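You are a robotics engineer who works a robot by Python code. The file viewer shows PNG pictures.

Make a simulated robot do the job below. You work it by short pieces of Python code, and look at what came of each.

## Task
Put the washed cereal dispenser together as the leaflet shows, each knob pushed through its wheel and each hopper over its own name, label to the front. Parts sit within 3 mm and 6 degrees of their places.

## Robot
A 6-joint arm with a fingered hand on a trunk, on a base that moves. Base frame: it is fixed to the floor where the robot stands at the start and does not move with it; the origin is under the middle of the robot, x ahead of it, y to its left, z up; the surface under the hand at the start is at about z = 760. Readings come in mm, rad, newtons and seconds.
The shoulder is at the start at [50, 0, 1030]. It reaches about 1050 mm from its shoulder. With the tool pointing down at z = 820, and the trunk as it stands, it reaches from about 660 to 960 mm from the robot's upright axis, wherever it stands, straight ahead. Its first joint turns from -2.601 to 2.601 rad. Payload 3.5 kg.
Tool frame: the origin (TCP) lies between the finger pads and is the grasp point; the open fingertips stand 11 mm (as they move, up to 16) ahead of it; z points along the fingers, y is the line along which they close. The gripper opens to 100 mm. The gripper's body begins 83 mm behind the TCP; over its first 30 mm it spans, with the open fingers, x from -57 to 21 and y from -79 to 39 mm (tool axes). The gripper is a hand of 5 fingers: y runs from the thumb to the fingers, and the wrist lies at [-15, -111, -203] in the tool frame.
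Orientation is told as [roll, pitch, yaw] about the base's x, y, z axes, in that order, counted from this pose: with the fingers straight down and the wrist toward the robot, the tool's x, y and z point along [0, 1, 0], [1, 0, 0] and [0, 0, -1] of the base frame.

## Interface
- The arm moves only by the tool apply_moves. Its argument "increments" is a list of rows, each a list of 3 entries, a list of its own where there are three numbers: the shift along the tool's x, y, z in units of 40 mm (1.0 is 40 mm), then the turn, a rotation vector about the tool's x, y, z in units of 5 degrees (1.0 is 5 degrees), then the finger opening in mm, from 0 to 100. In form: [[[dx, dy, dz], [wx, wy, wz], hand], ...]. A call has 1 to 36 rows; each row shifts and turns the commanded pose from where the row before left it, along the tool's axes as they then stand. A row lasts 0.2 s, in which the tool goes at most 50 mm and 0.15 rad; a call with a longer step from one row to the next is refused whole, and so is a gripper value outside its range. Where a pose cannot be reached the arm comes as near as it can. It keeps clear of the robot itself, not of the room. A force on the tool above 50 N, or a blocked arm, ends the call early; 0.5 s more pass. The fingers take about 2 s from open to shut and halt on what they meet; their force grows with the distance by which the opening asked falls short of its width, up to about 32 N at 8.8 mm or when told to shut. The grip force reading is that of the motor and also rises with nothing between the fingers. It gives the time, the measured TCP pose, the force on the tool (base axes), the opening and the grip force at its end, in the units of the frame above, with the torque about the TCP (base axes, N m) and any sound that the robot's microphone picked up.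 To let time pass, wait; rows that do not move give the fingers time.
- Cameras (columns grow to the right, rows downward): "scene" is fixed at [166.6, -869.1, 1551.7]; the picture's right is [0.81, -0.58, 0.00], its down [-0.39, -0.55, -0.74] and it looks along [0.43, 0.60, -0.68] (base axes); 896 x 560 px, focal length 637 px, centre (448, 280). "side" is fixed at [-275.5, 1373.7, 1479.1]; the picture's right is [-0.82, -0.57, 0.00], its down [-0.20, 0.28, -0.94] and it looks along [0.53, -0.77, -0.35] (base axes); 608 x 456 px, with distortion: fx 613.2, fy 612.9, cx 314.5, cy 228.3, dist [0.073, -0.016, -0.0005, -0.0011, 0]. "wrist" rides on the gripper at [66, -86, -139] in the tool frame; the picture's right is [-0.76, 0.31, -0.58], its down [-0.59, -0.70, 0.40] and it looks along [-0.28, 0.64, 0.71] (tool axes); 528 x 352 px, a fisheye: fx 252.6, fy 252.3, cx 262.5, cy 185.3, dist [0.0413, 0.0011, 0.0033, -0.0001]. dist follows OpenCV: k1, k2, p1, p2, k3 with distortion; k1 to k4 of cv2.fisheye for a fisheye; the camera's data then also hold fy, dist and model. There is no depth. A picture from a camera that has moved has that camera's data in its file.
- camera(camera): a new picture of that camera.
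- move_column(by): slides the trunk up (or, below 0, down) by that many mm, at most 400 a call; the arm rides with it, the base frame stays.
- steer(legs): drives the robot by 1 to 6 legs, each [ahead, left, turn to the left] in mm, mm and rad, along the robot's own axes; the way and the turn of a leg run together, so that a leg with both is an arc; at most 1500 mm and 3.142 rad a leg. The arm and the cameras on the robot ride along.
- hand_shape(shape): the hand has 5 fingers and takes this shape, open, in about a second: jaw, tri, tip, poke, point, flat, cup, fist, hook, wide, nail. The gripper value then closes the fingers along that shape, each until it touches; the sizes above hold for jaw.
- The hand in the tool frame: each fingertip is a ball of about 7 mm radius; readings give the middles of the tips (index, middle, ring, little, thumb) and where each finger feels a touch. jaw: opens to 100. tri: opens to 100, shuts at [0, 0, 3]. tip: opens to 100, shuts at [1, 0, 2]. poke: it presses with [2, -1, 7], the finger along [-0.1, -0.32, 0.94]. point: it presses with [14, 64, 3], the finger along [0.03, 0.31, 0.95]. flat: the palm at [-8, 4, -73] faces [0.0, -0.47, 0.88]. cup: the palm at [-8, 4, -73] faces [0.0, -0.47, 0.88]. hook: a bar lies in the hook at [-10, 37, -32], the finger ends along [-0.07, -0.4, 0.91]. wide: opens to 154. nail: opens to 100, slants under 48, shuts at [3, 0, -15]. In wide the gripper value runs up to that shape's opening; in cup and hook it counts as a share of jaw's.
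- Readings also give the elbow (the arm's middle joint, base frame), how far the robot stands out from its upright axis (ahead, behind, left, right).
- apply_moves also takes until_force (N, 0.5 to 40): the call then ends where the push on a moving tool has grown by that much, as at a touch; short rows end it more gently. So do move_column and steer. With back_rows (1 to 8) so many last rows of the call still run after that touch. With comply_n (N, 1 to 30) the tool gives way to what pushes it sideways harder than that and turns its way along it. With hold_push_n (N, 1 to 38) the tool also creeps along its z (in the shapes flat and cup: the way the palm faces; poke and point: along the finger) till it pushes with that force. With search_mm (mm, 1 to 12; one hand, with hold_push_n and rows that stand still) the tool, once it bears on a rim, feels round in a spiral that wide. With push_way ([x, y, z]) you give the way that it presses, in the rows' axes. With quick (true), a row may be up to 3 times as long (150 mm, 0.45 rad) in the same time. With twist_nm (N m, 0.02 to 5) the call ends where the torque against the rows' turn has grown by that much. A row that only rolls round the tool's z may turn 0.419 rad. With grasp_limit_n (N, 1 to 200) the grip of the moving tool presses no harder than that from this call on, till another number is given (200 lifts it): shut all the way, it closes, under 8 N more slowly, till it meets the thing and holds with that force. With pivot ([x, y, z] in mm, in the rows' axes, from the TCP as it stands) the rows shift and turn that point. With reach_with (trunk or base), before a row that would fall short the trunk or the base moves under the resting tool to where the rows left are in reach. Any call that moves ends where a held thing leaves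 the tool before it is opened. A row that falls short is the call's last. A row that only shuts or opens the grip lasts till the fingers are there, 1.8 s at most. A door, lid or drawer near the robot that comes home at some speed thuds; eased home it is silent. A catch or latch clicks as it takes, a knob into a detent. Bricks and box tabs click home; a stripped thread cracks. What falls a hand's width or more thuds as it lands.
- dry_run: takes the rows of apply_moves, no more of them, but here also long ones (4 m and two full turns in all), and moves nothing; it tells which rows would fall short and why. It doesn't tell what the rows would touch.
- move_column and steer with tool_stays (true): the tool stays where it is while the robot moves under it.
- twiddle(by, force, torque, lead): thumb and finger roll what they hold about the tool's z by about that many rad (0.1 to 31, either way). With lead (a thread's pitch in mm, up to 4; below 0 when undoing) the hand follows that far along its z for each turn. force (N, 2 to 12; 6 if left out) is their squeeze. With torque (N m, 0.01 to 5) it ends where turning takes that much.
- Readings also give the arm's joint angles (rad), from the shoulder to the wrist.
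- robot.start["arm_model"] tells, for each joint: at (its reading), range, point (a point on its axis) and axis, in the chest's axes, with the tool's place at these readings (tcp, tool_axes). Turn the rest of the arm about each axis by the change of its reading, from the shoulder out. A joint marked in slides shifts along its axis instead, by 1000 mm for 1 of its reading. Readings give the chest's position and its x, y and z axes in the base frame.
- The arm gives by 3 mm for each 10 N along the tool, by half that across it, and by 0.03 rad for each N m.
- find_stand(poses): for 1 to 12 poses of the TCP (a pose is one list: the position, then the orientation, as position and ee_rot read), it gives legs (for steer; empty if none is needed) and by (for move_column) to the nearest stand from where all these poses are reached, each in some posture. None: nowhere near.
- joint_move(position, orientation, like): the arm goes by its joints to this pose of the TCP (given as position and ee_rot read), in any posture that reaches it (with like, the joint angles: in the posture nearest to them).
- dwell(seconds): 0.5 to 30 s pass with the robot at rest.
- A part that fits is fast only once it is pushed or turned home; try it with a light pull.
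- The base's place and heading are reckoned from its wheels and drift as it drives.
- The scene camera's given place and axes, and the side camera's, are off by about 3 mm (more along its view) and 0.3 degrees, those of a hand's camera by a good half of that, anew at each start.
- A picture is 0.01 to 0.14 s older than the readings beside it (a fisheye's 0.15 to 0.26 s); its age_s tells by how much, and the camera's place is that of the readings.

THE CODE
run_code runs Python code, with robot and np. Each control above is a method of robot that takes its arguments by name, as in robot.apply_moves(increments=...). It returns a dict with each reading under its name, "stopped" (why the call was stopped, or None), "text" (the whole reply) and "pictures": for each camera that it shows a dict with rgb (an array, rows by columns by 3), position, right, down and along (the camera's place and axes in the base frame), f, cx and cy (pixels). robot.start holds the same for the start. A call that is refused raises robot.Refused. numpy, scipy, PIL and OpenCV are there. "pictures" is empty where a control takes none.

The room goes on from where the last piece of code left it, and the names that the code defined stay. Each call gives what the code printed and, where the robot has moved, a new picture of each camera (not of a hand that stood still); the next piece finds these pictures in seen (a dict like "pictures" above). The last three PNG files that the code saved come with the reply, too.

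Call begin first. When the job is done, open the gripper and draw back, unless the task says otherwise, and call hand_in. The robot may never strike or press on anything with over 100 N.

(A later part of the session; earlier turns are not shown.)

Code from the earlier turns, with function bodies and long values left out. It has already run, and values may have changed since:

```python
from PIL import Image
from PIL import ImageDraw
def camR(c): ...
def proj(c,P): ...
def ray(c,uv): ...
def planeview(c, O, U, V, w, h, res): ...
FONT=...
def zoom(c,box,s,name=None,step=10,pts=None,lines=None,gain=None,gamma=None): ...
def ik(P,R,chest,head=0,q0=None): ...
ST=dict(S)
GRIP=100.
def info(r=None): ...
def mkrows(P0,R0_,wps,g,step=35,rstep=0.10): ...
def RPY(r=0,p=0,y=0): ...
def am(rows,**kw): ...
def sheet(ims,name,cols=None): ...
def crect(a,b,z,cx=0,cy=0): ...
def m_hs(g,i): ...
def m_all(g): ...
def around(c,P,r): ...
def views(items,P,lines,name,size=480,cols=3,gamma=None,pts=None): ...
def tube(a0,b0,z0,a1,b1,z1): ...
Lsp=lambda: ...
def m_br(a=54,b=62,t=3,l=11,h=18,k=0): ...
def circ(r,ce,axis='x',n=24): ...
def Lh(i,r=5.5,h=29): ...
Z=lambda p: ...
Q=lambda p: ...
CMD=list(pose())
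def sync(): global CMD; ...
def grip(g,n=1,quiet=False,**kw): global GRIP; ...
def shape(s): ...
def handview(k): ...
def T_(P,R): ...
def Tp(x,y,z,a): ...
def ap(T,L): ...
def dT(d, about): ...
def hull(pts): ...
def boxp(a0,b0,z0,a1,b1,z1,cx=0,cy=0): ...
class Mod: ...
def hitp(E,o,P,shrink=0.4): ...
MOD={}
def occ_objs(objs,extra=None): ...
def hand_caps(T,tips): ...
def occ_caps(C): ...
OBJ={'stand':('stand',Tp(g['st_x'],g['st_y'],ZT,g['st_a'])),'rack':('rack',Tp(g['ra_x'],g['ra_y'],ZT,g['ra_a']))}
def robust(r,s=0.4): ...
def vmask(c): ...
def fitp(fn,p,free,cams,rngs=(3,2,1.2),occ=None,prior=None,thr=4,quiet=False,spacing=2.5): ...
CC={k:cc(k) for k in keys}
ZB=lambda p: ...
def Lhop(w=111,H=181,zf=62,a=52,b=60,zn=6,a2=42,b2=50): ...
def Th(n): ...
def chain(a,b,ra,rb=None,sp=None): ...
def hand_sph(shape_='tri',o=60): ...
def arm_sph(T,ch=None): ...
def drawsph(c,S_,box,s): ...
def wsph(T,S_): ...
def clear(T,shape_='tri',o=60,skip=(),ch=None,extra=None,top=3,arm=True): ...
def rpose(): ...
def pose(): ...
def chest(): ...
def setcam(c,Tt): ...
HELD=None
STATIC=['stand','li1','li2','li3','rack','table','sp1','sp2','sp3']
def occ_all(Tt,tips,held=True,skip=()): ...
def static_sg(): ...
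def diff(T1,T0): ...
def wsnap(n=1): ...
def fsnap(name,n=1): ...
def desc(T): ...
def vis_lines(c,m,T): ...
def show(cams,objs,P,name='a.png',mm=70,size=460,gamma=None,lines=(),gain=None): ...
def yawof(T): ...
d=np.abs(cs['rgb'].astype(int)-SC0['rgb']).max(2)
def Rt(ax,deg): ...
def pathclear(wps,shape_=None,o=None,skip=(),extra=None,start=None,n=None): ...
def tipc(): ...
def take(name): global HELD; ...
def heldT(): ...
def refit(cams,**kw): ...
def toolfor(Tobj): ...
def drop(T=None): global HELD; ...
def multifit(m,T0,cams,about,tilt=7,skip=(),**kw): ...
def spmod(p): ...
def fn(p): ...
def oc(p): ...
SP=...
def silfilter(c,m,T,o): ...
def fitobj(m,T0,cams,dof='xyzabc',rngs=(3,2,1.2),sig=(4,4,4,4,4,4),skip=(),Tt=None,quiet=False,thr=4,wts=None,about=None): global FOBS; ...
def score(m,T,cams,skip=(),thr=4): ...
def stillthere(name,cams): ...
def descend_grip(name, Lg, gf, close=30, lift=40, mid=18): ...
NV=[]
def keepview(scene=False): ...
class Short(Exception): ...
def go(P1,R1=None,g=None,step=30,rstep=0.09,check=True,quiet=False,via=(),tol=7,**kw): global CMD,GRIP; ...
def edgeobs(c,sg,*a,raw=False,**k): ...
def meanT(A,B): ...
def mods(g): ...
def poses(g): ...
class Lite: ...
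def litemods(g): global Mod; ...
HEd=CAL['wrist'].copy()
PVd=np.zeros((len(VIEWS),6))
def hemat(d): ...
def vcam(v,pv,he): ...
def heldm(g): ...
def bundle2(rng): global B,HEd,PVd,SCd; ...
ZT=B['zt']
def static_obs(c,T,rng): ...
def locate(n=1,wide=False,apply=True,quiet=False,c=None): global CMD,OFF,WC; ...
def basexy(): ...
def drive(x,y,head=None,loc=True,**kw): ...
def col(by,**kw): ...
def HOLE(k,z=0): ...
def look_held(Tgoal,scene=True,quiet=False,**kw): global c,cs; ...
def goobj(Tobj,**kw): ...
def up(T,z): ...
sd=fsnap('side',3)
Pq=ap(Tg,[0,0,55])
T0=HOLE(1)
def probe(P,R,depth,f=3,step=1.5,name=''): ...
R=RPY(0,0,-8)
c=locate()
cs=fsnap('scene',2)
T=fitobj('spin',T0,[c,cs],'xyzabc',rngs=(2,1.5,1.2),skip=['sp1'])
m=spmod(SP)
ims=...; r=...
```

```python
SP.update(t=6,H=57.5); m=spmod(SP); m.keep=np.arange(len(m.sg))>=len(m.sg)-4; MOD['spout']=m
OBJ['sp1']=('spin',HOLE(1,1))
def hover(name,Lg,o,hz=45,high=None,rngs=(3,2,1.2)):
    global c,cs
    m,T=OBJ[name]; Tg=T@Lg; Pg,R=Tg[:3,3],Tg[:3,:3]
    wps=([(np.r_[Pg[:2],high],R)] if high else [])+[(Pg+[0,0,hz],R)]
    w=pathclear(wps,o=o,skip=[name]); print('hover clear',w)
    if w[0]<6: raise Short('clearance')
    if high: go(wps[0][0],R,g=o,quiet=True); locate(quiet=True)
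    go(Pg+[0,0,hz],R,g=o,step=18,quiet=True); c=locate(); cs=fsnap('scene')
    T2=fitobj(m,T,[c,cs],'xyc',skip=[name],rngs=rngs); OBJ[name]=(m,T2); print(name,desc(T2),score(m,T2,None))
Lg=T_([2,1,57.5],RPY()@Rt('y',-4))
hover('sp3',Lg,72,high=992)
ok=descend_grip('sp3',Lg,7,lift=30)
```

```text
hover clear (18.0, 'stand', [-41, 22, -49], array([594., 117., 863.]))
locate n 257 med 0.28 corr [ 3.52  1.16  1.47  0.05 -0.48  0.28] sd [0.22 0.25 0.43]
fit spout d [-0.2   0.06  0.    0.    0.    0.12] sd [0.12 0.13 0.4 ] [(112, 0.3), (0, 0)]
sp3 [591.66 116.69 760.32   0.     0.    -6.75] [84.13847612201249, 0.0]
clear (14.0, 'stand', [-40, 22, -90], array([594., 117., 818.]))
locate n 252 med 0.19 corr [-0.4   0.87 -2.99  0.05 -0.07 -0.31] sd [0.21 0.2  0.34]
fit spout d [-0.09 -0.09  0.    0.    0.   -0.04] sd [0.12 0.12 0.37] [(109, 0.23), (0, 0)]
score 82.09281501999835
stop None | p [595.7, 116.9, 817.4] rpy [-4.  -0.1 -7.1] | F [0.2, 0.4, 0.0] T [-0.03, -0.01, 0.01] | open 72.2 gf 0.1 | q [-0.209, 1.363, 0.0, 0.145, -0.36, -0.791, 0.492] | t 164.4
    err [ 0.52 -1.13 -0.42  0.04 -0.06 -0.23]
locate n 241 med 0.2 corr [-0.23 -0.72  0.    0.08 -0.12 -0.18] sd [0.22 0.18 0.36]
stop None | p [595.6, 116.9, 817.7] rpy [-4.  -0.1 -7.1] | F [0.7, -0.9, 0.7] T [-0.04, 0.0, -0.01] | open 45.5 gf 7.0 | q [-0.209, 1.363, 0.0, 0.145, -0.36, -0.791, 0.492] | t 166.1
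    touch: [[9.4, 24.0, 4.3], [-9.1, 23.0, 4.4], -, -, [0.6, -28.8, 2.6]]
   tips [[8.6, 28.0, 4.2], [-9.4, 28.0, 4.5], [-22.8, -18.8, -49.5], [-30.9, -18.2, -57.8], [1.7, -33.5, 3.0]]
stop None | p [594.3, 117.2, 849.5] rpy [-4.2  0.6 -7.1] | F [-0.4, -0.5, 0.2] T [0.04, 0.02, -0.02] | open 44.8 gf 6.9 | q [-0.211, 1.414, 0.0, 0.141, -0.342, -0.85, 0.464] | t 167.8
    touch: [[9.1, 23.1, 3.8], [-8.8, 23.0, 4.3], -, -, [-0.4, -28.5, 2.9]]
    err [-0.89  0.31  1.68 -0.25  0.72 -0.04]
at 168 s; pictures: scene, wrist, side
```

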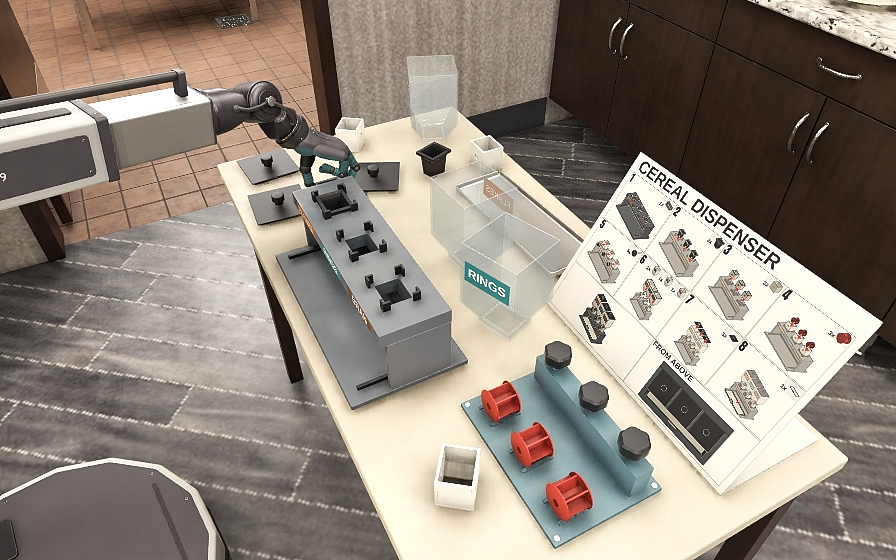

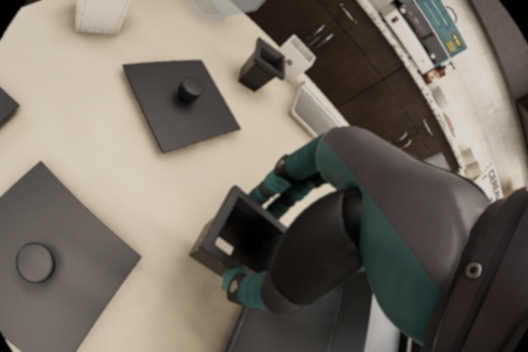

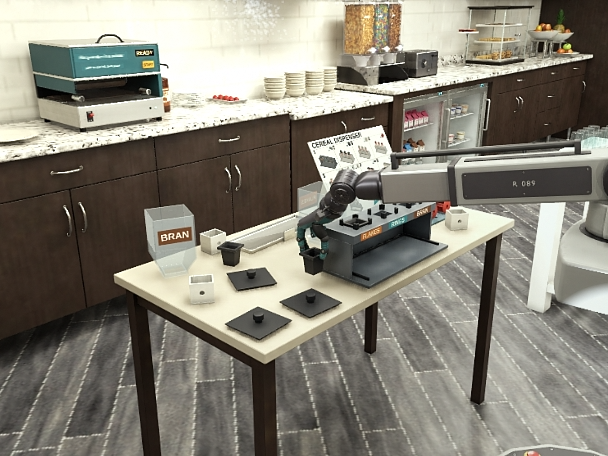

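```python
go(CMD[0]+[0,6,50],step=12,quiet=True); go([595,125,1040],quiet=True)
M=camR(CC['sc0']); Ps=CC['sc0']['position']+430*M[2]
Rs=np.array([M[2],M[0],M[1]]).T@Rt('y',-4)
go([520,-300,1150],RPY(-20,0,-25),quiet=True); go(Ps,Rs)
cs=fsnap('scene',3); c=setcam(wsnap(),T_(*CMD)); T=refit([c,cs],rngs=(6,4,2,1.2))
I=Image.fromarray(planeview(cs,ap(T,[-50,-30,75]),T[:3,0],-T[:3,2],100,85,10)); I=Image.fromarray((255*(np.array(I)/255)**.55).astype(np.uint8)); d=ImageDraw.Draw(I)
for z in range(0,70,2): d.line([(0,(75-z)*10),(20 if z%10 else 50,(75-z)*10)],fill=(255,0,0))
for z in range(0,70,10): d.text((55,(75-z)*10-7),str(z),fill=(255,0,0),font=FONT)
I.save('a.png'); print(T[:3,:3].T@ray(cs,proj(cs,ap(T,[0,0,55]))[0]))
```

```text
stop None | p [357.9, -614.7, 1274.9] rpy [-46.8   0.6 -35.7] | F [0.9, 0.5, 0.1] T [-0.01, 0.01, -0.02] | open 43.7 gf 6.9 | q [0.761, 1.979, 0.0, 0.215, -0.569, -1.164, -0.428] | t 178.0
    touch: [[8.2, 23.1, 4.1], [-8.9, 22.9, 4.1], -, -, [-0.1, -29.4, 2.9]]
    err [ 4.93  0.86  5.53 -0.    0.54  0.03]
Traceback (most recent call last):
  File "code54", line 5, in <module>
    go([520,-300,1150],RPY(-20,0,-25),quiet=True); go(Ps,Rs)
                                                   ~~^^^^^^^
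  File "code43", line 21, in go
    if bad and not r['stopped']: raise Short('did not arrive\n'+r['text'])
                                 ^^^^^^^^^^^^^^^^^^^^^^^^^^^^^^^^^^^^^^^^^
Short: did not arrive
time: 178.0
position: [357.9, -614.7, 1274.9]
ee_rot: [-0.816, 0.01, -0.623]
wrist_force: [0.9, 0.5, 0.1]
wrist_torque: [-0.01, 0.01, -0.02]
opening: 43.7
gripper_force: 6.9
shape: tri
fingertips: [[8.6, 28.0, 4.2], [-8.5, 26.6, 3.8], [-23.2, -18.5, -55.8], [-31.6, -16.5, -63.2], [0.0, -34.8, 3.5]]
touch: [[8.2, 23.1, 4.1], [-8.9, 22.9, 4.1], -, -, [-0.1, -29.4, 2.9]]
joint angles: [0.761, 1.979, 0.0, 0.215, -0.569, -1.164, -0.428]
elbow: [281.3, -373.4, 1387.1]
joints allow a turn about the tool's z of: [2.094, -0.873]
trunk travel left (down, up): [-645.0, 65.0]
robot x, y, heading: [-161.2, -0.6, 0.007]
stands out: [592.0, 330.0, 310.0, 651.0]
chest position: [-163.1, -1.5, 1149.7]
chest axes: [[1.0, 0.0018, 0.0008], [-0.0018, 1.0, 0.0004], [-0.0008, -0.0004, 1.0]]
at 178 s; pictures: scene, wrist, side
```

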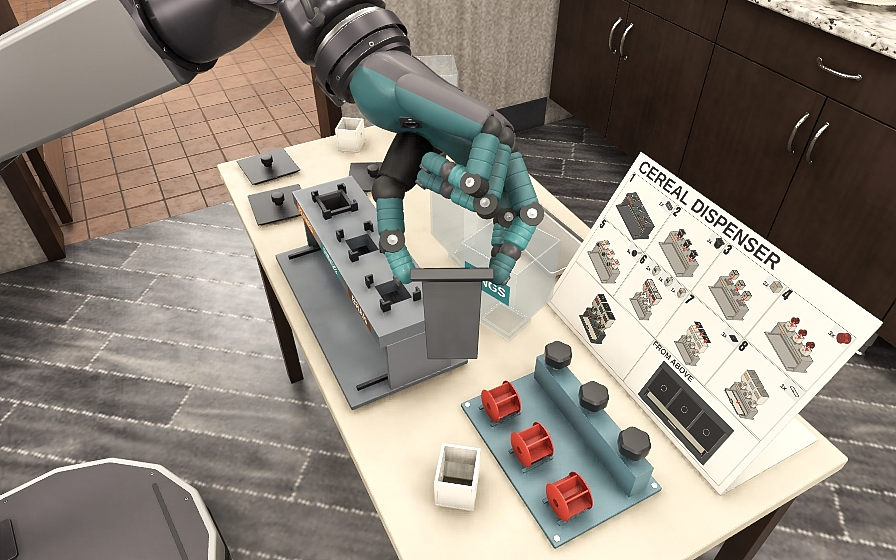

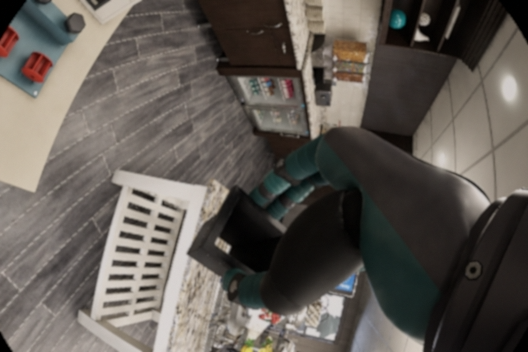

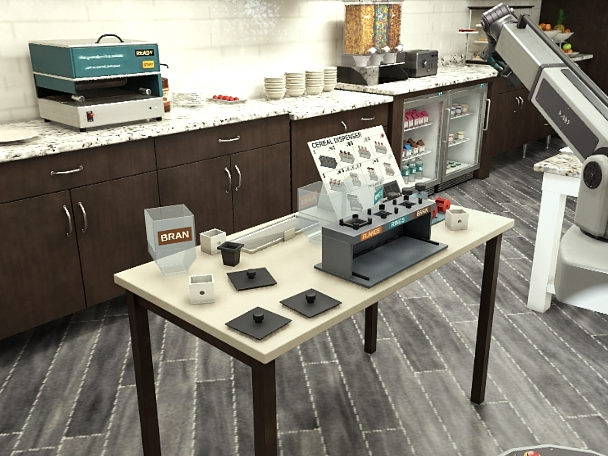

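```python
cs=fsnap('scene',2); zoom(cs,(385,240,525,370),6,'a.png',step=10,gamma=.55)
print(np.linalg.norm(CMD[0]-cs['position']))
```

```text
428.96052060391463
at 178 s; pictures: a.png
```

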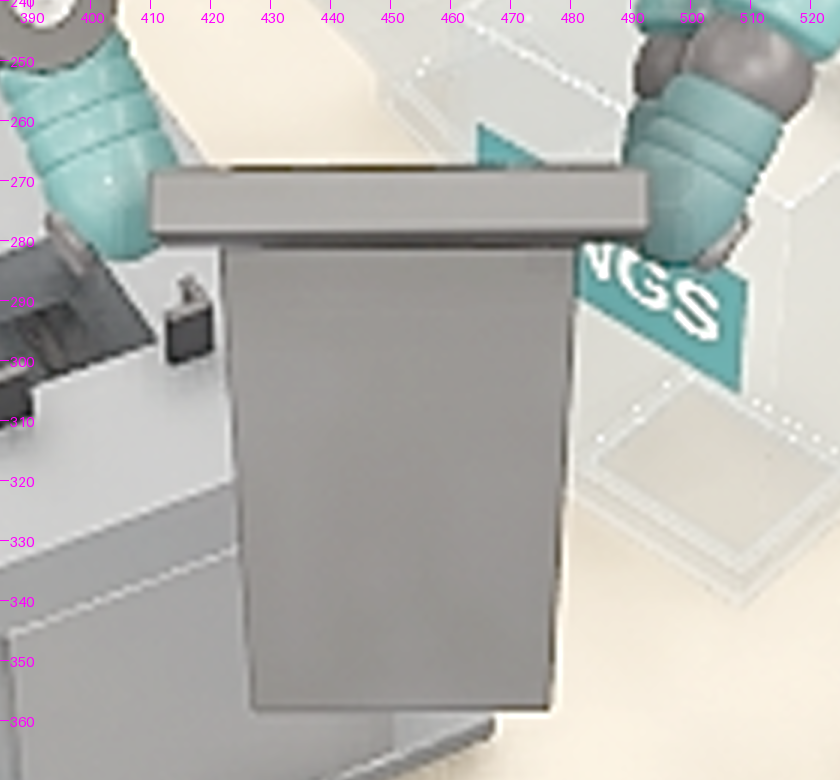

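```python
SP.update(t=8,H=58,a1=37.8,a0=31.5,ai=40,a=52,b=60); m=spmod(SP); m.keep=np.arange(len(m.sg))>=len(m.sg)-4; MOD['spout']=m
MOD['spin']=Mod(tube(52,60,8,52,60,0)+[crect(40,48,8)],[boxp(52,60,8,52,60,0)]); MOD['spin'].keep=np.arange(16)>=12
OBJ['sp1']=('spin',HOLE(1,0))
m,T=OBJ['sp2']; T=T.copy(); T[2,3]=ZT; OBJ['sp2']=(m,T)
go([500,-330,1130],RPY(-15,0,-20),quiet=True,tol=12)
def put_spout(k):
    global T,c,cs
    Tg=HOLE(k,-50)
    goobj(up(Tg,120),quiet=True,tol=12); look_held(Tg)
    goobj(up(Tg,73),step=15,quiet=True); look_held(Tg,sig=(1,1,1,1,1,1))
    r=goobj(up(Tg,34),step=8,until_force=3,quiet=True); T=look_held(Tg,sig=(.7,)*6)
    if r['stopped']: return
    for i in range(3):
        goobj(up(Tg,25),step=5,until_force=3,quiet=True); T=look_held(Tg,sig=(.5,)*6,quiet=True)
        e2=ap(np.linalg.inv(Tg)@T,[0,0,52]); print('flange',e2)
        if np.abs(e2[:2]).max()<0.7: break
    r=goobj(up(Tg,1),step=2,until_force=3,quiet=True); T=look_held(Tg,sig=(.5,)*6)
    show([c,cs],[('spout',T)],ap(T,[0,0,40]),mm=65,gamma=0.7,size=400)
put_spout(-1)
```

```text
locate n 93 med 0.45 corr [-0.45 -1.86 -0.6  -0.06 -0.09 -0.26] sd [0.39 0.57 0.6 ]
fit spout d [-1.63 -0.43  1.33  0.59  0.75 -1.95] sd [0.18 0.12 0.21 0.24 0.35 0.44] [(61, 0.38), (100, 0.37)]
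   held vs goal [ -2.25  -2.24 120.73   0.41   0.74  -2.21]
locate n 144 med 0.24 corr [-0.41 -0.06  0.66  0.11  0.11  0.08] sd [0.25 0.28 0.44]
fit spout d [ 0.42 -0.23 -0.87  0.21  0.45 -0.05] sd [0.2  0.13 0.23 0.26 0.36 0.43] [(59, 0.34), (83, 0.48)]
   held vs goal [-0.43 -0.09 72.8   0.24  0.61  0.03]
locate n 109 med 0.1 corr [-0.2   0.09 -1.44 -0.12  0.1   0.36] sd [0.25 0.21 0.33]
fit spout d [ 0.2   0.53  0.98 -0.05 -0.72  0.44] sd [0.21 0.19 0.23 0.43 0.44 0.39] [(46, 0.26), (59, 0.18)]
   held vs goal [ 0.37  0.5  33.56 -0.09 -0.64  0.8 ]
   held vs goal [-0.12 -0.74 24.83 -0.17 -0.38  0.16]
flange [-0.46 -0.59 76.83]
stop stopped in row 12: the force on the tool changed by as much as was asked; the commanded pose now lies on the row's line, as far along as the tool got | p [507.8, -258.6, 913.3] rpy [-4.6 -0.4 -6.6] | F [-1.3, 0.4, 0.8] T [0.01, 0.02, -0.02] | open 41.6 gf 7.3 | q [0.45, 1.51, 0.0, 0.087, 0.182, -0.874, -0.431] | t 189.9
    touch: [[8.1, 22.7, 3.9], [-7.6, 23.0, 3.6], -, -, [0.0, -29.1, 4.6]]
    err [ 0.78  0.24  4.99 -0.03 -0.03  0.06]
locate n 82 med 0.08 corr [-0.75 -0.64 -0.78 -0.02  0.06  0.01] sd [0.3  0.21 0.34]
fit spout d [-0.03  0.24 -0.26 -0.27 -0.02  0.31] sd [0.22 0.19 0.23 0.38 0.41 0.39] [(33, 0.14), (43, 0.11)]
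   held vs goal [ 0.05 -0.42  4.95 -0.33 -0.03  0.38]
at 190 s; pictures: scene, wrist, side, a.png
```

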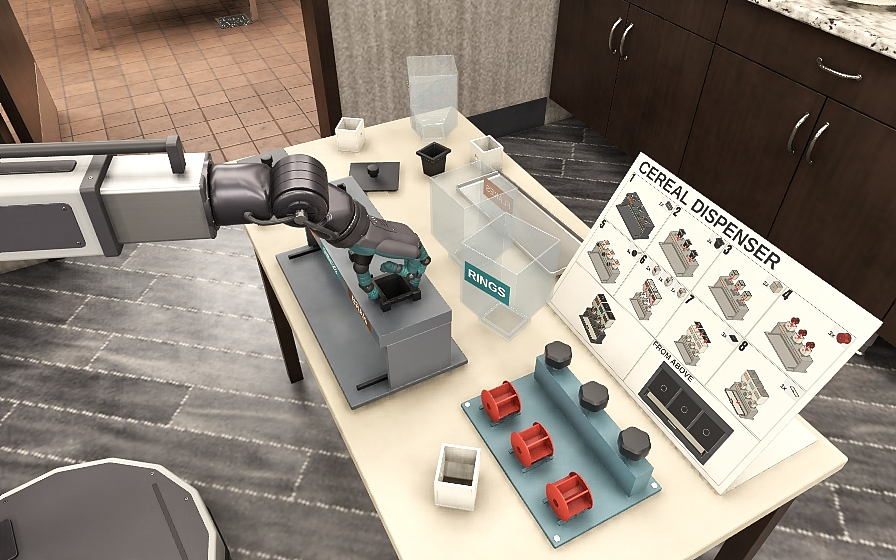

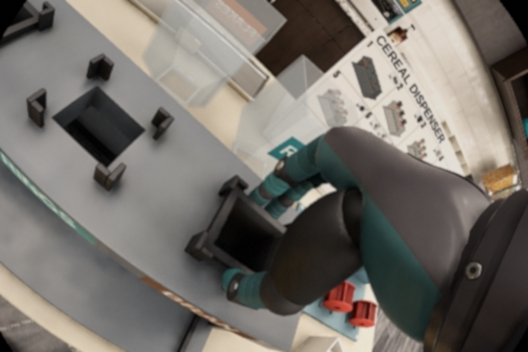

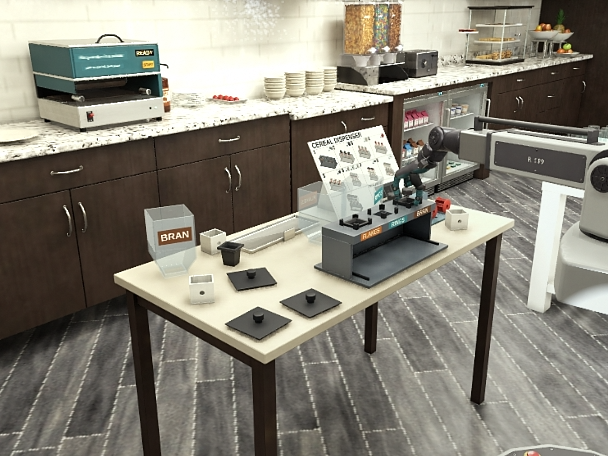

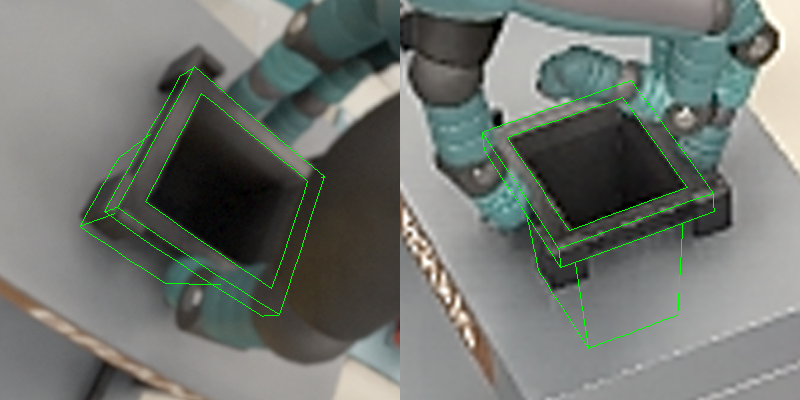

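```python
def release_spout(k):
    global c,cs
    name=HELD[0]; go(CMD[0]+[0,0,0.7],quiet=True); grip(68,n=2,quiet=True); drop(); OBJ[name]=('spin',HOLE(k))
    go(CMD[0]+[0,0,75],step=12,quiet=True); c=locate(); cs=fsnap('scene',2)
    T=fitobj('spin',HOLE(k),[c,cs],'xyzabc',rngs=(2,1.5,1.2),skip=[name]); print('seat',desc(np.linalg.inv(HOLE(k))@T))
    show([c,cs],[('spin',HOLE(k))],ap(T,[0,0,5]),mm=55,gamma=0.6,size=400)
release_spout(-1)
def plan(Tg,bases,o=72,shape_='tri',skip=(),q0=None):
    for b in bases:
        ch=(np.array([b[0],b[1],b[3] if len(b)>3 else chest()[0][2]]),np.radians(b[2] if len(b)>2 else 0))
        q,ok=ik(Tg[:3,3],Tg[:3,:3],*ch,q0=q0); print(b,q,ok,clear(Tg,shape_,o,skip=skip,ch=ch,top=2))
plan(OBJ['sp2'][1]@Tp(0,0,0,180)@T_([2,0,57.5],RPY()),[(60,0),(90,0)],skip=['sp2'])
for ry in(0,6,10): plan(OBJ['sp2'][1]@T_([2,0,57.5],RPY()@Rt('y',ry)),[(40,100)],skip=['sp2'])
```

```text
locate n 119 med 0.12 corr [ 0.83  0.32 -1.62  0.07  0.04  0.12] sd [0.28 0.31 0.41]
fit spin d [-0.08  0.49  0.19 -0.56  0.04  0.37] sd [0.15 0.13 0.24 0.55 0.73 0.46] [(82, 0.16), (80, 0.17)]
seat [-0.14  0.42  0.19 -0.56 -0.04  0.37]
(60, 0) [-0.06  1.41  0.    0.32  0.64 -1.54 -1.8 ] True [(44.8, 'hopb', [-8, 56, -33]), (46.5, 'table', [8, 43, 4])]
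(90, 0) [-0.07  1.4   0.    0.29  0.64 -1.53 -1.8 ] True [(44.8, 'hopb', [-8, 56, -33]), (46.5, 'table', [8, 43, 4])]
(40, 100) [-0.21  1.4   0.    0.28 -0.65 -1.43  1.67] True [(-3.7, 'hopb', [66, -86, -139]), (46.5, 'table', [8, 44, 4])]
(40, 100) [-0.21  1.39  0.    0.26 -0.67 -1.34  1.74] True [(6.3, 'hopb', [66, -86, -139]), (45.6, 'table', [-8, 44, 4])]
(40, 100) [-0.21  1.38  0.    0.25 -0.68 -1.28  1.78] True [(13.1, 'hopb', [66, -86, -139]), (45.1, 'table', [-8, 44, 4])]
at 194 s; pictures: scene, wrist, side, a.png
```

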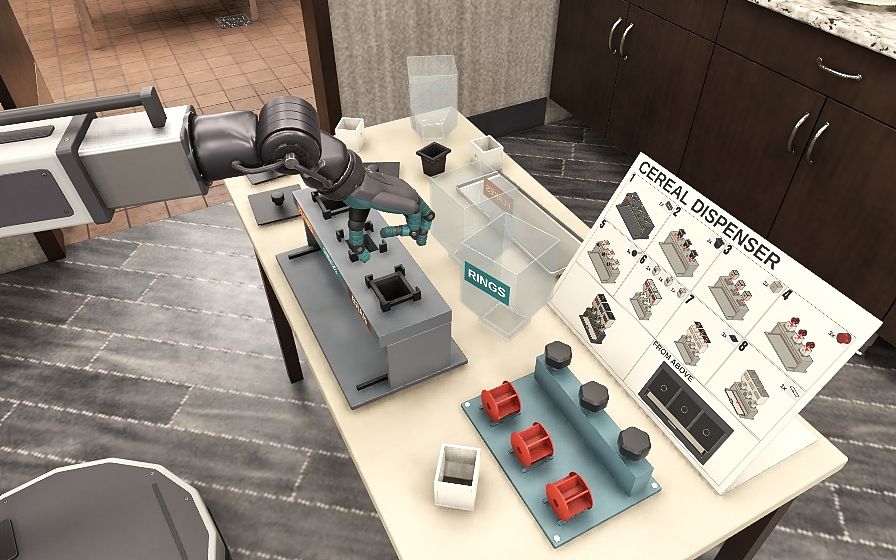

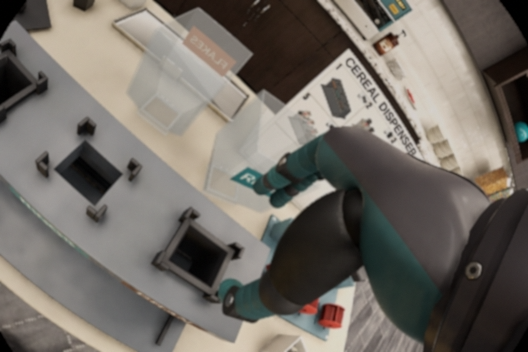

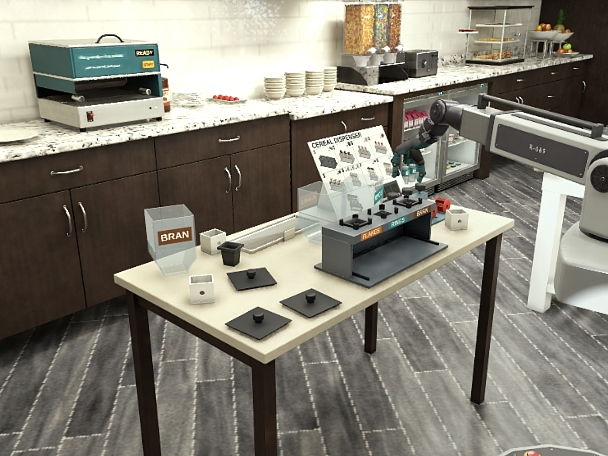

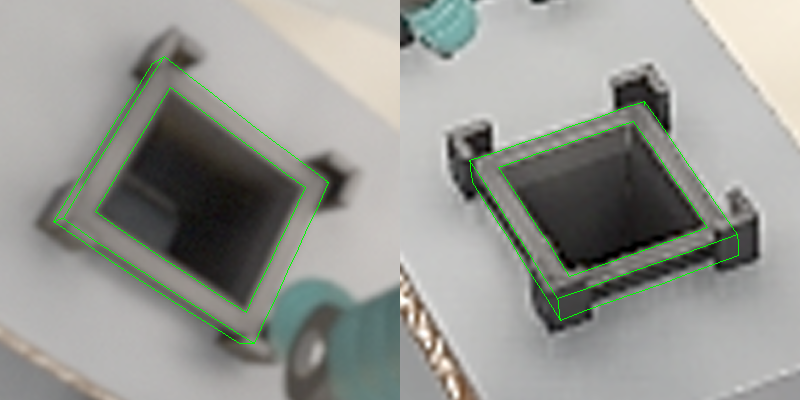

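```python
def travel(P,R,o=None,extra=None,minclear=20,via=(),skip=(),**kw):
    w=pathclear(list(via)+[(P,R)],o=o,extra=extra,skip=skip)
    if w[0]<minclear: raise Short(f'clearance {w}')
    kw.setdefault('tol',14); return go(P,R,g=o,quiet=True,via=via,**kw)
go(CMD[0]+[0,0,50],quiet=True); travel([570,60,1040],RPY(0,0,40))
drive(70,0)
Lg=Tp(0,0,0,180)@T_([2,0,57.5],RPY())
travel([820,110,1010],RPY(0,0,100)); locate()
hover('sp2',Lg,72,high=960)
ok=descend_grip('sp2',Lg,7,lift=40)
```

```text
stop None | p [805.1, 65.7, 1043.6] rpy [-0.2 -0.3 39.6] | F [-0.9, -0.1, -0.1] T [0.02, 0.01, -0.01] | open 68.5 gf 0.0 | q [0.037, 1.728, 0.0, 0.136, 0.435, -1.241, -0.763] | t 199.7
   base [69.13  0.07  0.25]
locate n 211 med 0.15 corr [-0.55  1.74 -0.36 -0.11  0.17  0.09] sd [0.79 0.53 0.54]
   OFF [-0.18  0.32  0.    0.    0.   -0.09] base [69.02  1.22  0.24]
Traceback (most recent call last):
  File "code58", line 9, in <module>
    travel([820,110,1010],RPY(0,0,100)); locate()
    ~~~~~~^^^^^^^^^^^^^^^^^^^^^^^^^^^^^
  File "code58", line 5, in travel
    kw.setdefault('tol',14); return go(P,R,g=o,quiet=True,via=via,**kw)
                                    ~~^^^^^^^^^^^^^^^^^^^^^^^^^^^^^^^^^
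  File "code43", line 14, in go
    if 'every row is in reach' not in t: raise Short(t)
                                         ^^^^^^^^^^^^^^
Short: would fall short: row 8, 9, 10, 11, 12 (row 8: the arm would meet the robot's body; short by 4.0 mm and 0.087 rad; the last pose is in reach with the trunk moved by 50.0 mm; with reach_with the robot looks for a place from which the rows are in reach)
fingertips at the last pose, as now bent (base frame): [[804.0, 148.0, 1006.0], [822.0, 152.0, 1006.0], [846.0, 98.0, 1051.0], [855.0, 100.0, 1059.0], [827.0, 68.0, 1007.0]]
at 200 s; pictures: scene, wrist, side
```

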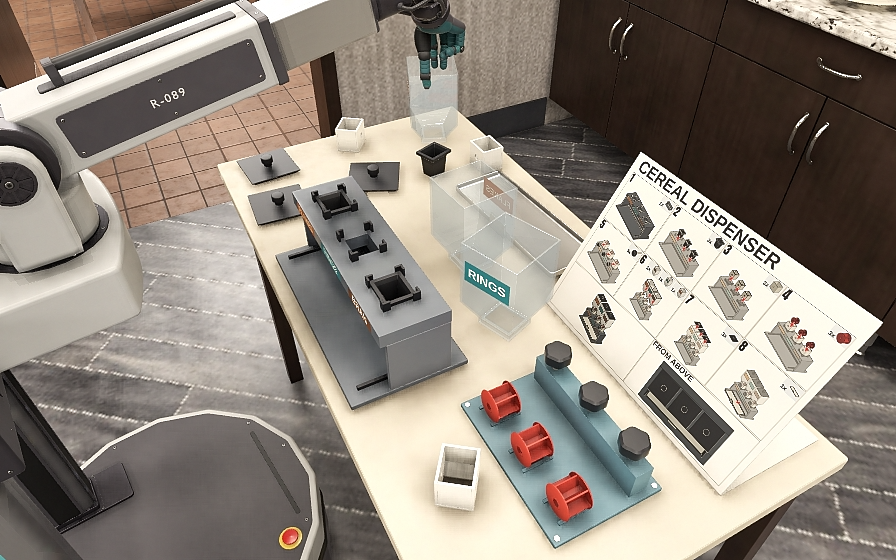

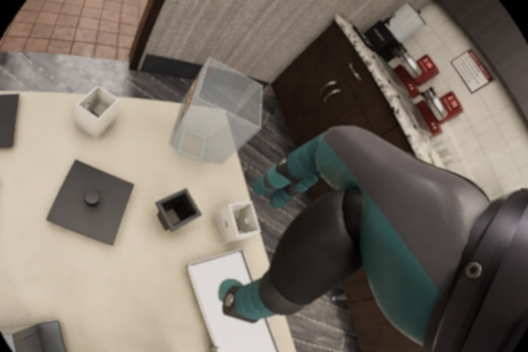

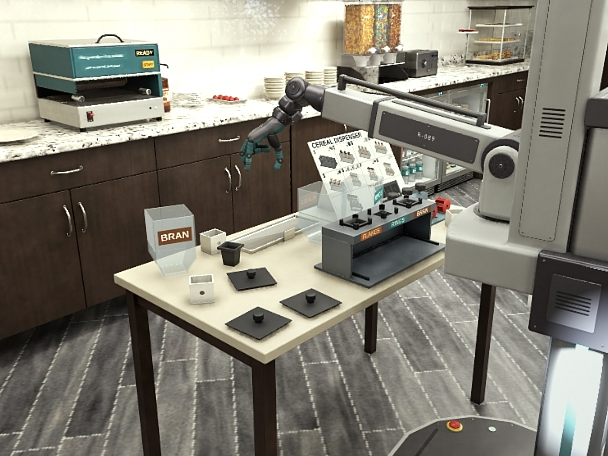

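```python
col(60)
def dry(wps,start=None):
    P,R=start or CMD; return robot.dry_run(increments=mkrows(P,R,wps,GRIP,60,0.2))['text'].split('\nfingertips')[0]
Tg=OBJ['sp2'][1]@Lg; R=Tg[:3,:3]
wps=[([820,110,1000],RPY(0,0,60)),([845,135,930],R),(Tg[:3,3],R)]
print(dry(wps),pathclear(wps,o=72,skip=['sp2']))
```

```text
stop None | p [804.3, 66.7, 1103.2] rpy [-0.2 -0.3 39.6] | F [0.0, 0.3, -0.1] T [-0.03, -0.01, 0.04] | open 68.5 gf 0.2 | q [0.035, 1.73, 0.0, 0.136, 0.435, -1.241, -0.763] | t 201.0
   chest [70.4, 1.3, 1208.4]
every row is in reach (44.8, 'hopb', [-8, 56, -33], array([860., 154., 818.]))
at 201 s; pictures: scene, wrist, side
```

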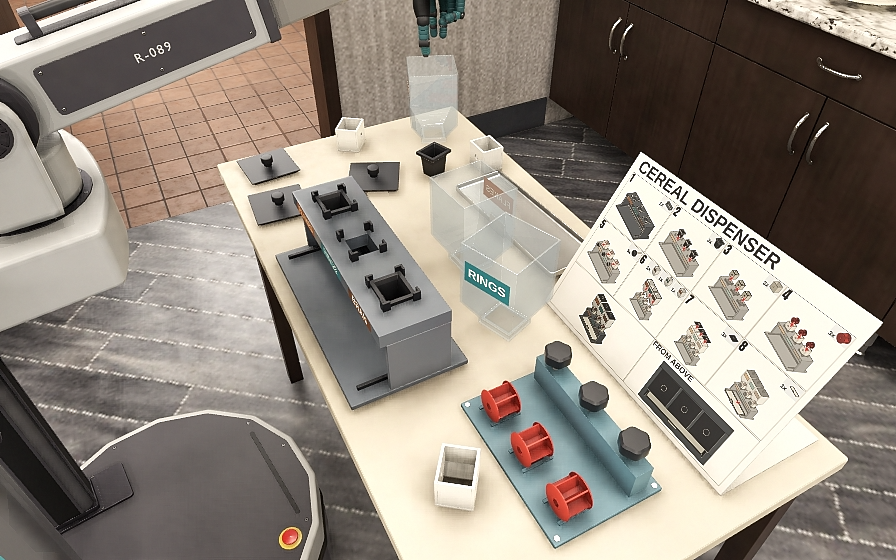

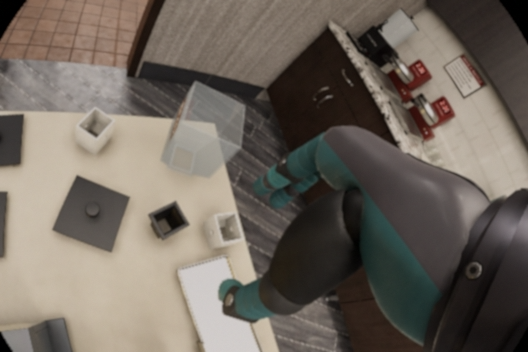

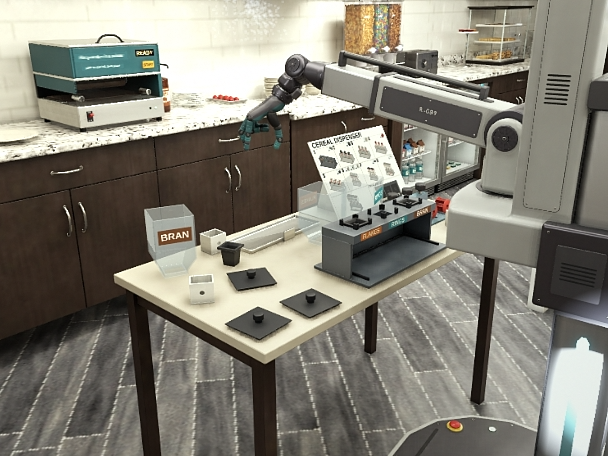

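```python
travel(*wps[0],o=72); locate(); travel(*wps[1]); locate()
hover('sp2',Lg,72)
ok=descend_grip('sp2',Lg,7,lift=40)
if ok:
    ex=np.array([[0,0,z,34.] for z in(10,25,35)])
    travel([830,110,930],CMD[1],extra=ex,o=30); travel([790,60,1000],RPY(0,0,45),extra=ex,o=30); travel([755,-40,1045],RPY(0,0,-8),extra=ex,o=30)
    drive(-165,0)
```

```text
locate n 252 med 0.12 corr [-0.46  0.58 -0.43 -0.28  0.19 -0.11] sd [0.53 0.39 0.5 ]
locate n 287 med 0.23 corr [ 0.42 -0.98  0.17 -0.13 -0.18  0.27] sd [0.35 0.35 0.47]
hover clear (49.4, 'hopb', [-43, 28, -82], array([860., 154., 863.]))
locate n 235 med 0.25 corr [ 1.02  0.96 -0.53 -0.05  0.04  0.21] sd [0.22 0.28 0.41]
fit spout d [ 0.02 -0.19  0.    0.    0.   -0.05] sd [0.12 0.13 0.38] [(102, 0.16), (67, 0.27)]
sp2 [860.87 152.18 760.45   0.     0.   -77.34] [80.59429691937082, 52.38027037694606]
clear (44.9, 'hopb', [-8, 56, -33], array([860., 154., 818.]))
locate n 196 med 0.27 corr [ 0.2   0.57  1.27  0.49  0.04 -0.33] sd [0.21 0.29 0.42]
fit spout d [ 0.37 -0.09  0.    0.    0.    0.08] sd [0.17 0.13 0.45] [(88, 0.31), (56, 0.31)]
score 101.33965109074991
stop None | p [858.4, 154.9, 817.6] rpy [  0.2   0.1 102.8] | F [0.1, 0.7, -0.5] T [-0.01, -0.01, -0.01] | open 71.9 gf 0.1 | q [-0.056, 1.335, 0.0, 0.323, 0.637, -1.478, -1.841] | t 208.9
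    err [-2.27  0.6  -0.35 -0.09  0.15  0.08]
locate n 156 med 0.2 corr [-0.93 -0.97 -0.19 -0.22  0.08  0.28] sd [0.19 0.3  0.42]
stop None | p [858.9, 153.3, 817.8] rpy [  0.1   0.1 102.8] | F [-1.4, 0.2, 0.8] T [-0.04, 0.01, 0.0] | open 44.8 gf 6.4 | q [-0.056, 1.335, 0.0, 0.321, 0.637, -1.48, -1.841] | t 210.6
    touch: [[9.3, 23.1, 3.0], [-8.4, 23.1, 3.8], -, -, [-0.4, -28.6, 3.3]]
   tips [[8.5, 28.0, 4.4], [-7.5, 28.3, 4.7], [-23.9, -18.9, -49.2], [-31.1, -18.0, -57.9], [0.2, -34.0, 2.9]]
stop None | p [860.1, 154.5, 858.7] rpy [  0.1   0.1 102.8] | F [1.2, -0.8, -0.5] T [0.01, -0.03, 0.0] | open 44.8 gf 7.0 | q [-0.056, 1.384, 0.0, 0.314, 0.635, -1.517, -1.812] | t 212.5
    touch: [[9.2, 22.9, 3.9], [-8.3, 23.6, 4.3], -, -, [0.3, -29.0, 3.5]]
    err [ 0.62  0.77  0.93  0.09 -0.04 -0.13]
stop None | p [515.9, -36.8, 1044.7] rpy [ 0.1 -0.2 -7.9] | F [-0.4, 0.0, 0.2] T [0.0, -0.01, -0.03] | open 44.3 gf 6.8 | q [0.082, 1.644, 0.0, 0.045, -0.042, -0.998, 0.073] | t 221.2
    touch: [[9.0, 23.5, 3.7], [-8.6, 22.3, 3.7], -, -, [0.2, -29.6, 2.2]]
   base [-170.17   -1.71    0.48]
locate n 188 med 0.23 corr [-0.44  0.09 -0.89  0.06  0.25  0.11] sd [0.48 0.48 0.57]
   OFF [-0.22 -2.65  0.    0.    0.    0.21] base [-171.02   -2.67    0.59]
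at 221 s; pictures: scene, wrist, side
```

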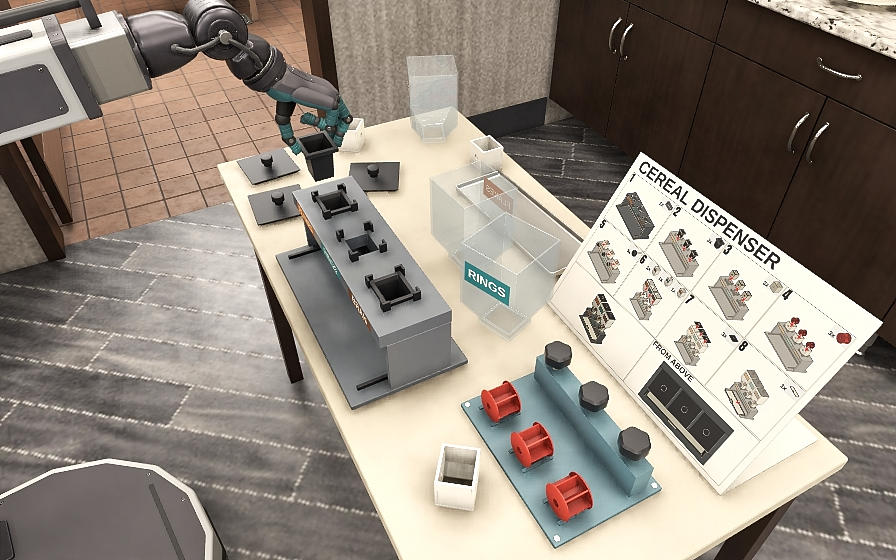

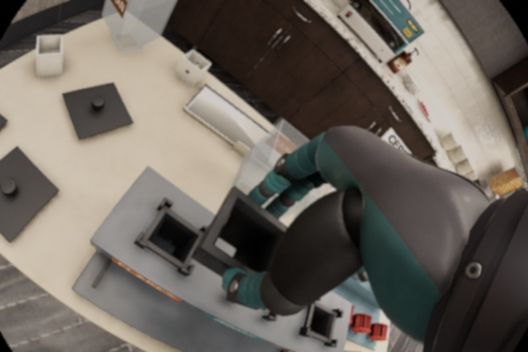

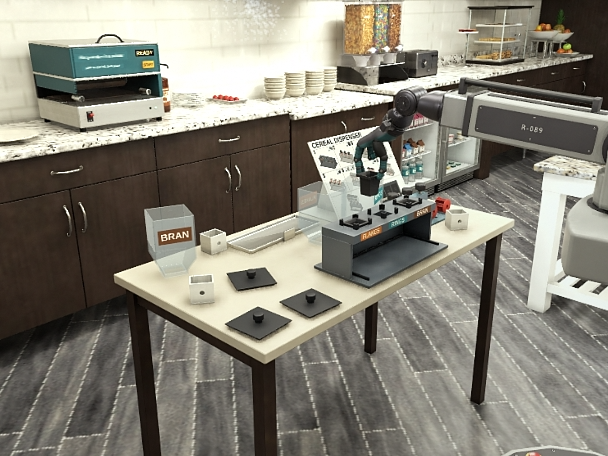

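```python
HELD[2]=HELD[2]@Tp(0,0,0,180); print(desc(heldT()))
for n,k in(('sp1',1),('sp3',-1)):
    T=fitobj('spin',HOLE(k),[WC,fsnap('scene')],'xyc',skip=[n],rngs=(2,1.2)); OBJ[n]=('spin',T); STATIC.append(n)
put_spout(0)
```

```text
[514.85 -38.85 986.49   0.02  -0.11  -7.99]
fit spin d [-0.36  0.31  0.    0.    0.   -0.1 ] sd [0.14 0.16 0.53] [(90, 0.22), (65, 0.17)]
fit spin d [-0.15  0.69  0.    0.    0.    0.21] sd [0.21 0.3  0.86] [(7, 0.04), (80, 0.13)]
locate n 250 med 0.16 corr [-1.77  2.6   0.95  0.24 -0.14  0.05] sd [0.26 0.32 0.38]
fit spout d [-0.35 -0.46  0.38 -0.   -0.11 -0.53] sd [0.15 0.12 0.22 0.24 0.28 0.39] [(67, 0.2), (89, 0.17)]
   held vs goal [ -2.2    2.1  121.32   0.27  -0.22  -0.48]
locate n 224 med 0.29 corr [ 2.55 -1.27  1.58 -0.15 -0.14 -0.08] sd [0.24 0.29 0.43]
fit spout d [-1.28  0.27 -0.21  0.34  1.67 -0.24] sd [0.23 0.14 0.24 0.27 0.41 0.52] [(45, 0.3), (77, 0.32)]
   held vs goal [ 0.3  -0.86 74.38 -0.03  1.54 -0.31]
locate n 185 med 0.28 corr [-0.77 -1.49  0.86  0.11  0.11 -0.29] sd [0.26 0.23 0.44]
fit spout d [-0.53  0.15 -0.56  0.07 -0.16 -0.33] sd [0.28 0.2  0.26 0.47 0.53 0.43] [(26, 0.38), (67, 0.23)]
   held vs goal [-1.12 -1.32 34.3   0.19 -0.02 -0.61]
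   held vs goal [ 0.   -0.29 24.01  0.13 -0.09  0.24]
flange [-0.08 -0.41 76.01]
stop stopped in row 12: the force on the tool changed by as much as was asked; the commanded pose now lies on the row's line, as far along as the tool got | p [523.7, -136.4, 913.1] rpy [-0.6 -1.3 -6.9] | F [1.0, -1.0, 0.1] T [0.01, 0.01, -0.05] | open 44.3 gf 6.4 | q [0.26, 1.398, 0.0, 0.072, 0.11, -0.738, -0.192] | t 229.4
    touch: [[8.5, 24.2, 4.0], [-8.9, 22.2, 4.5], -, -, [0.0, -29.5, 4.5]]
    err [-0.59 -0.31  3.52 -0.45 -0.01 -0.05]
locate n 164 med 0.19 corr [-0.11  0.52 -0.57  0.03  0.21  0.14] sd [0.26 0.18 0.39]
fit spout d [ 0.37 -0.01  0.76  0.15 -0.03  0.24] sd [0.24 0.19 0.25 0.39 0.43 0.4 ] [(28, 0.16), (38, 0.15)]
   held vs goal [-0.48 -0.18  4.72 -0.29  0.13  0.32]
at 229 s; pictures: scene, wrist, side, a.png
```

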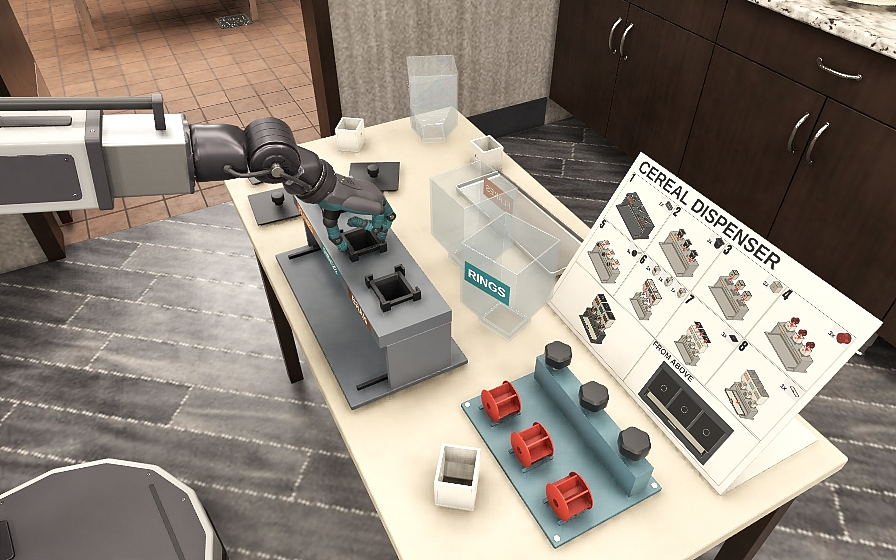

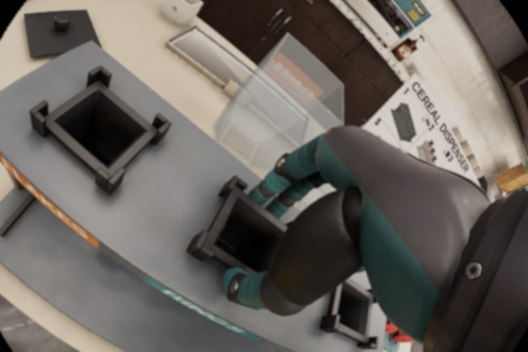

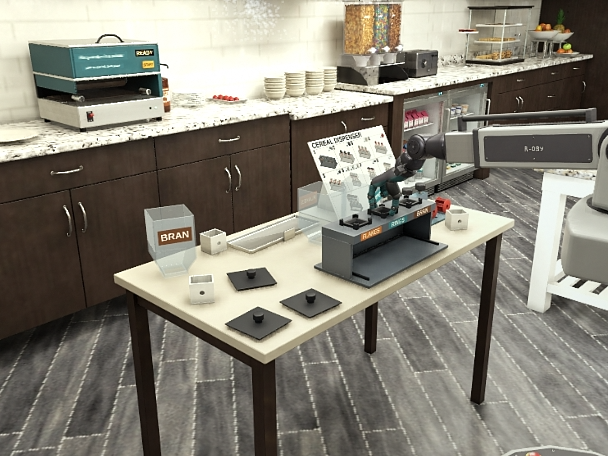

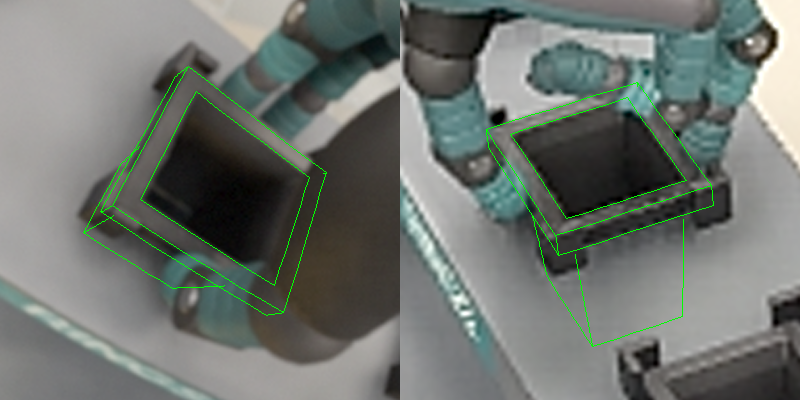

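```python
release_spout(0)
T=fitobj('spin',HOLE(0),[c,cs],'xyc',skip=['sp2'],rngs=(2,1.2)); OBJ['sp2']=('spin',T); STATIC.append('sp2')
MOD['hous']=Mod(tube(52,60,58,52,60,0)+[crect(44,52,58)],[boxp(52,60,58,52,60,0)]); MOD['hous'].keep=np.arange(16)>=12
Lg=T_([2,0,48],RPY())
travel([450,-420,1020],RPY(0,0,-35)); locate()
hover('hs1',Lg,74,hz=50,high=930)
show([c,cs],[OBJ['hs1']],ap(OBJ['hs1'][1],[0,0,40]),'b.png',mm=60,size=400)
```

```text
locate n 188 med 0.24 corr [-2.03 -0.71 -1.32 -0.2   0.01  0.05] sd [0.27 0.3  0.52]
fit spin d [-0.67 -0.47  1.53 -1.09 -0.98  0.3 ] sd [0.17 0.15 0.26 0.57 0.86 0.54] [(77, 0.23), (71, 0.24)]
seat [-0.5  -0.64  1.53 -0.95 -1.12  0.31]
fit spin d [-0.25 -0.71  0.    0.    0.    0.29] sd [0.16 0.17 0.61] [(77, 0.55), (62, 0.37)]
locate n 160 med 0.23 corr [ 2.01 -0.99 -0.9   0.4  -0.21 -0.16] sd [0.38 0.39 0.47]
hover clear (50.2, 'rack', [9, 44, 4], array([ 443., -515.,  858.]))
locate n 43 med 0.29 corr [ 0.03 -1.86  0.99 -0.16 -0.2  -0.3 ] sd [0.46 0.54 0.56]
fit hous d [-0.62  0.74  0.    0.    0.    0.04] sd [0.12 0.12 0.33] [(96, 0.31), (75, 0.27)]
hs1 [ 440.52 -512.37  760.45    0.      0.    -44.94] [56.05449487906479, 59.22269313163215]
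at 239 s; pictures: scene, wrist, side, a.png, b.png
```

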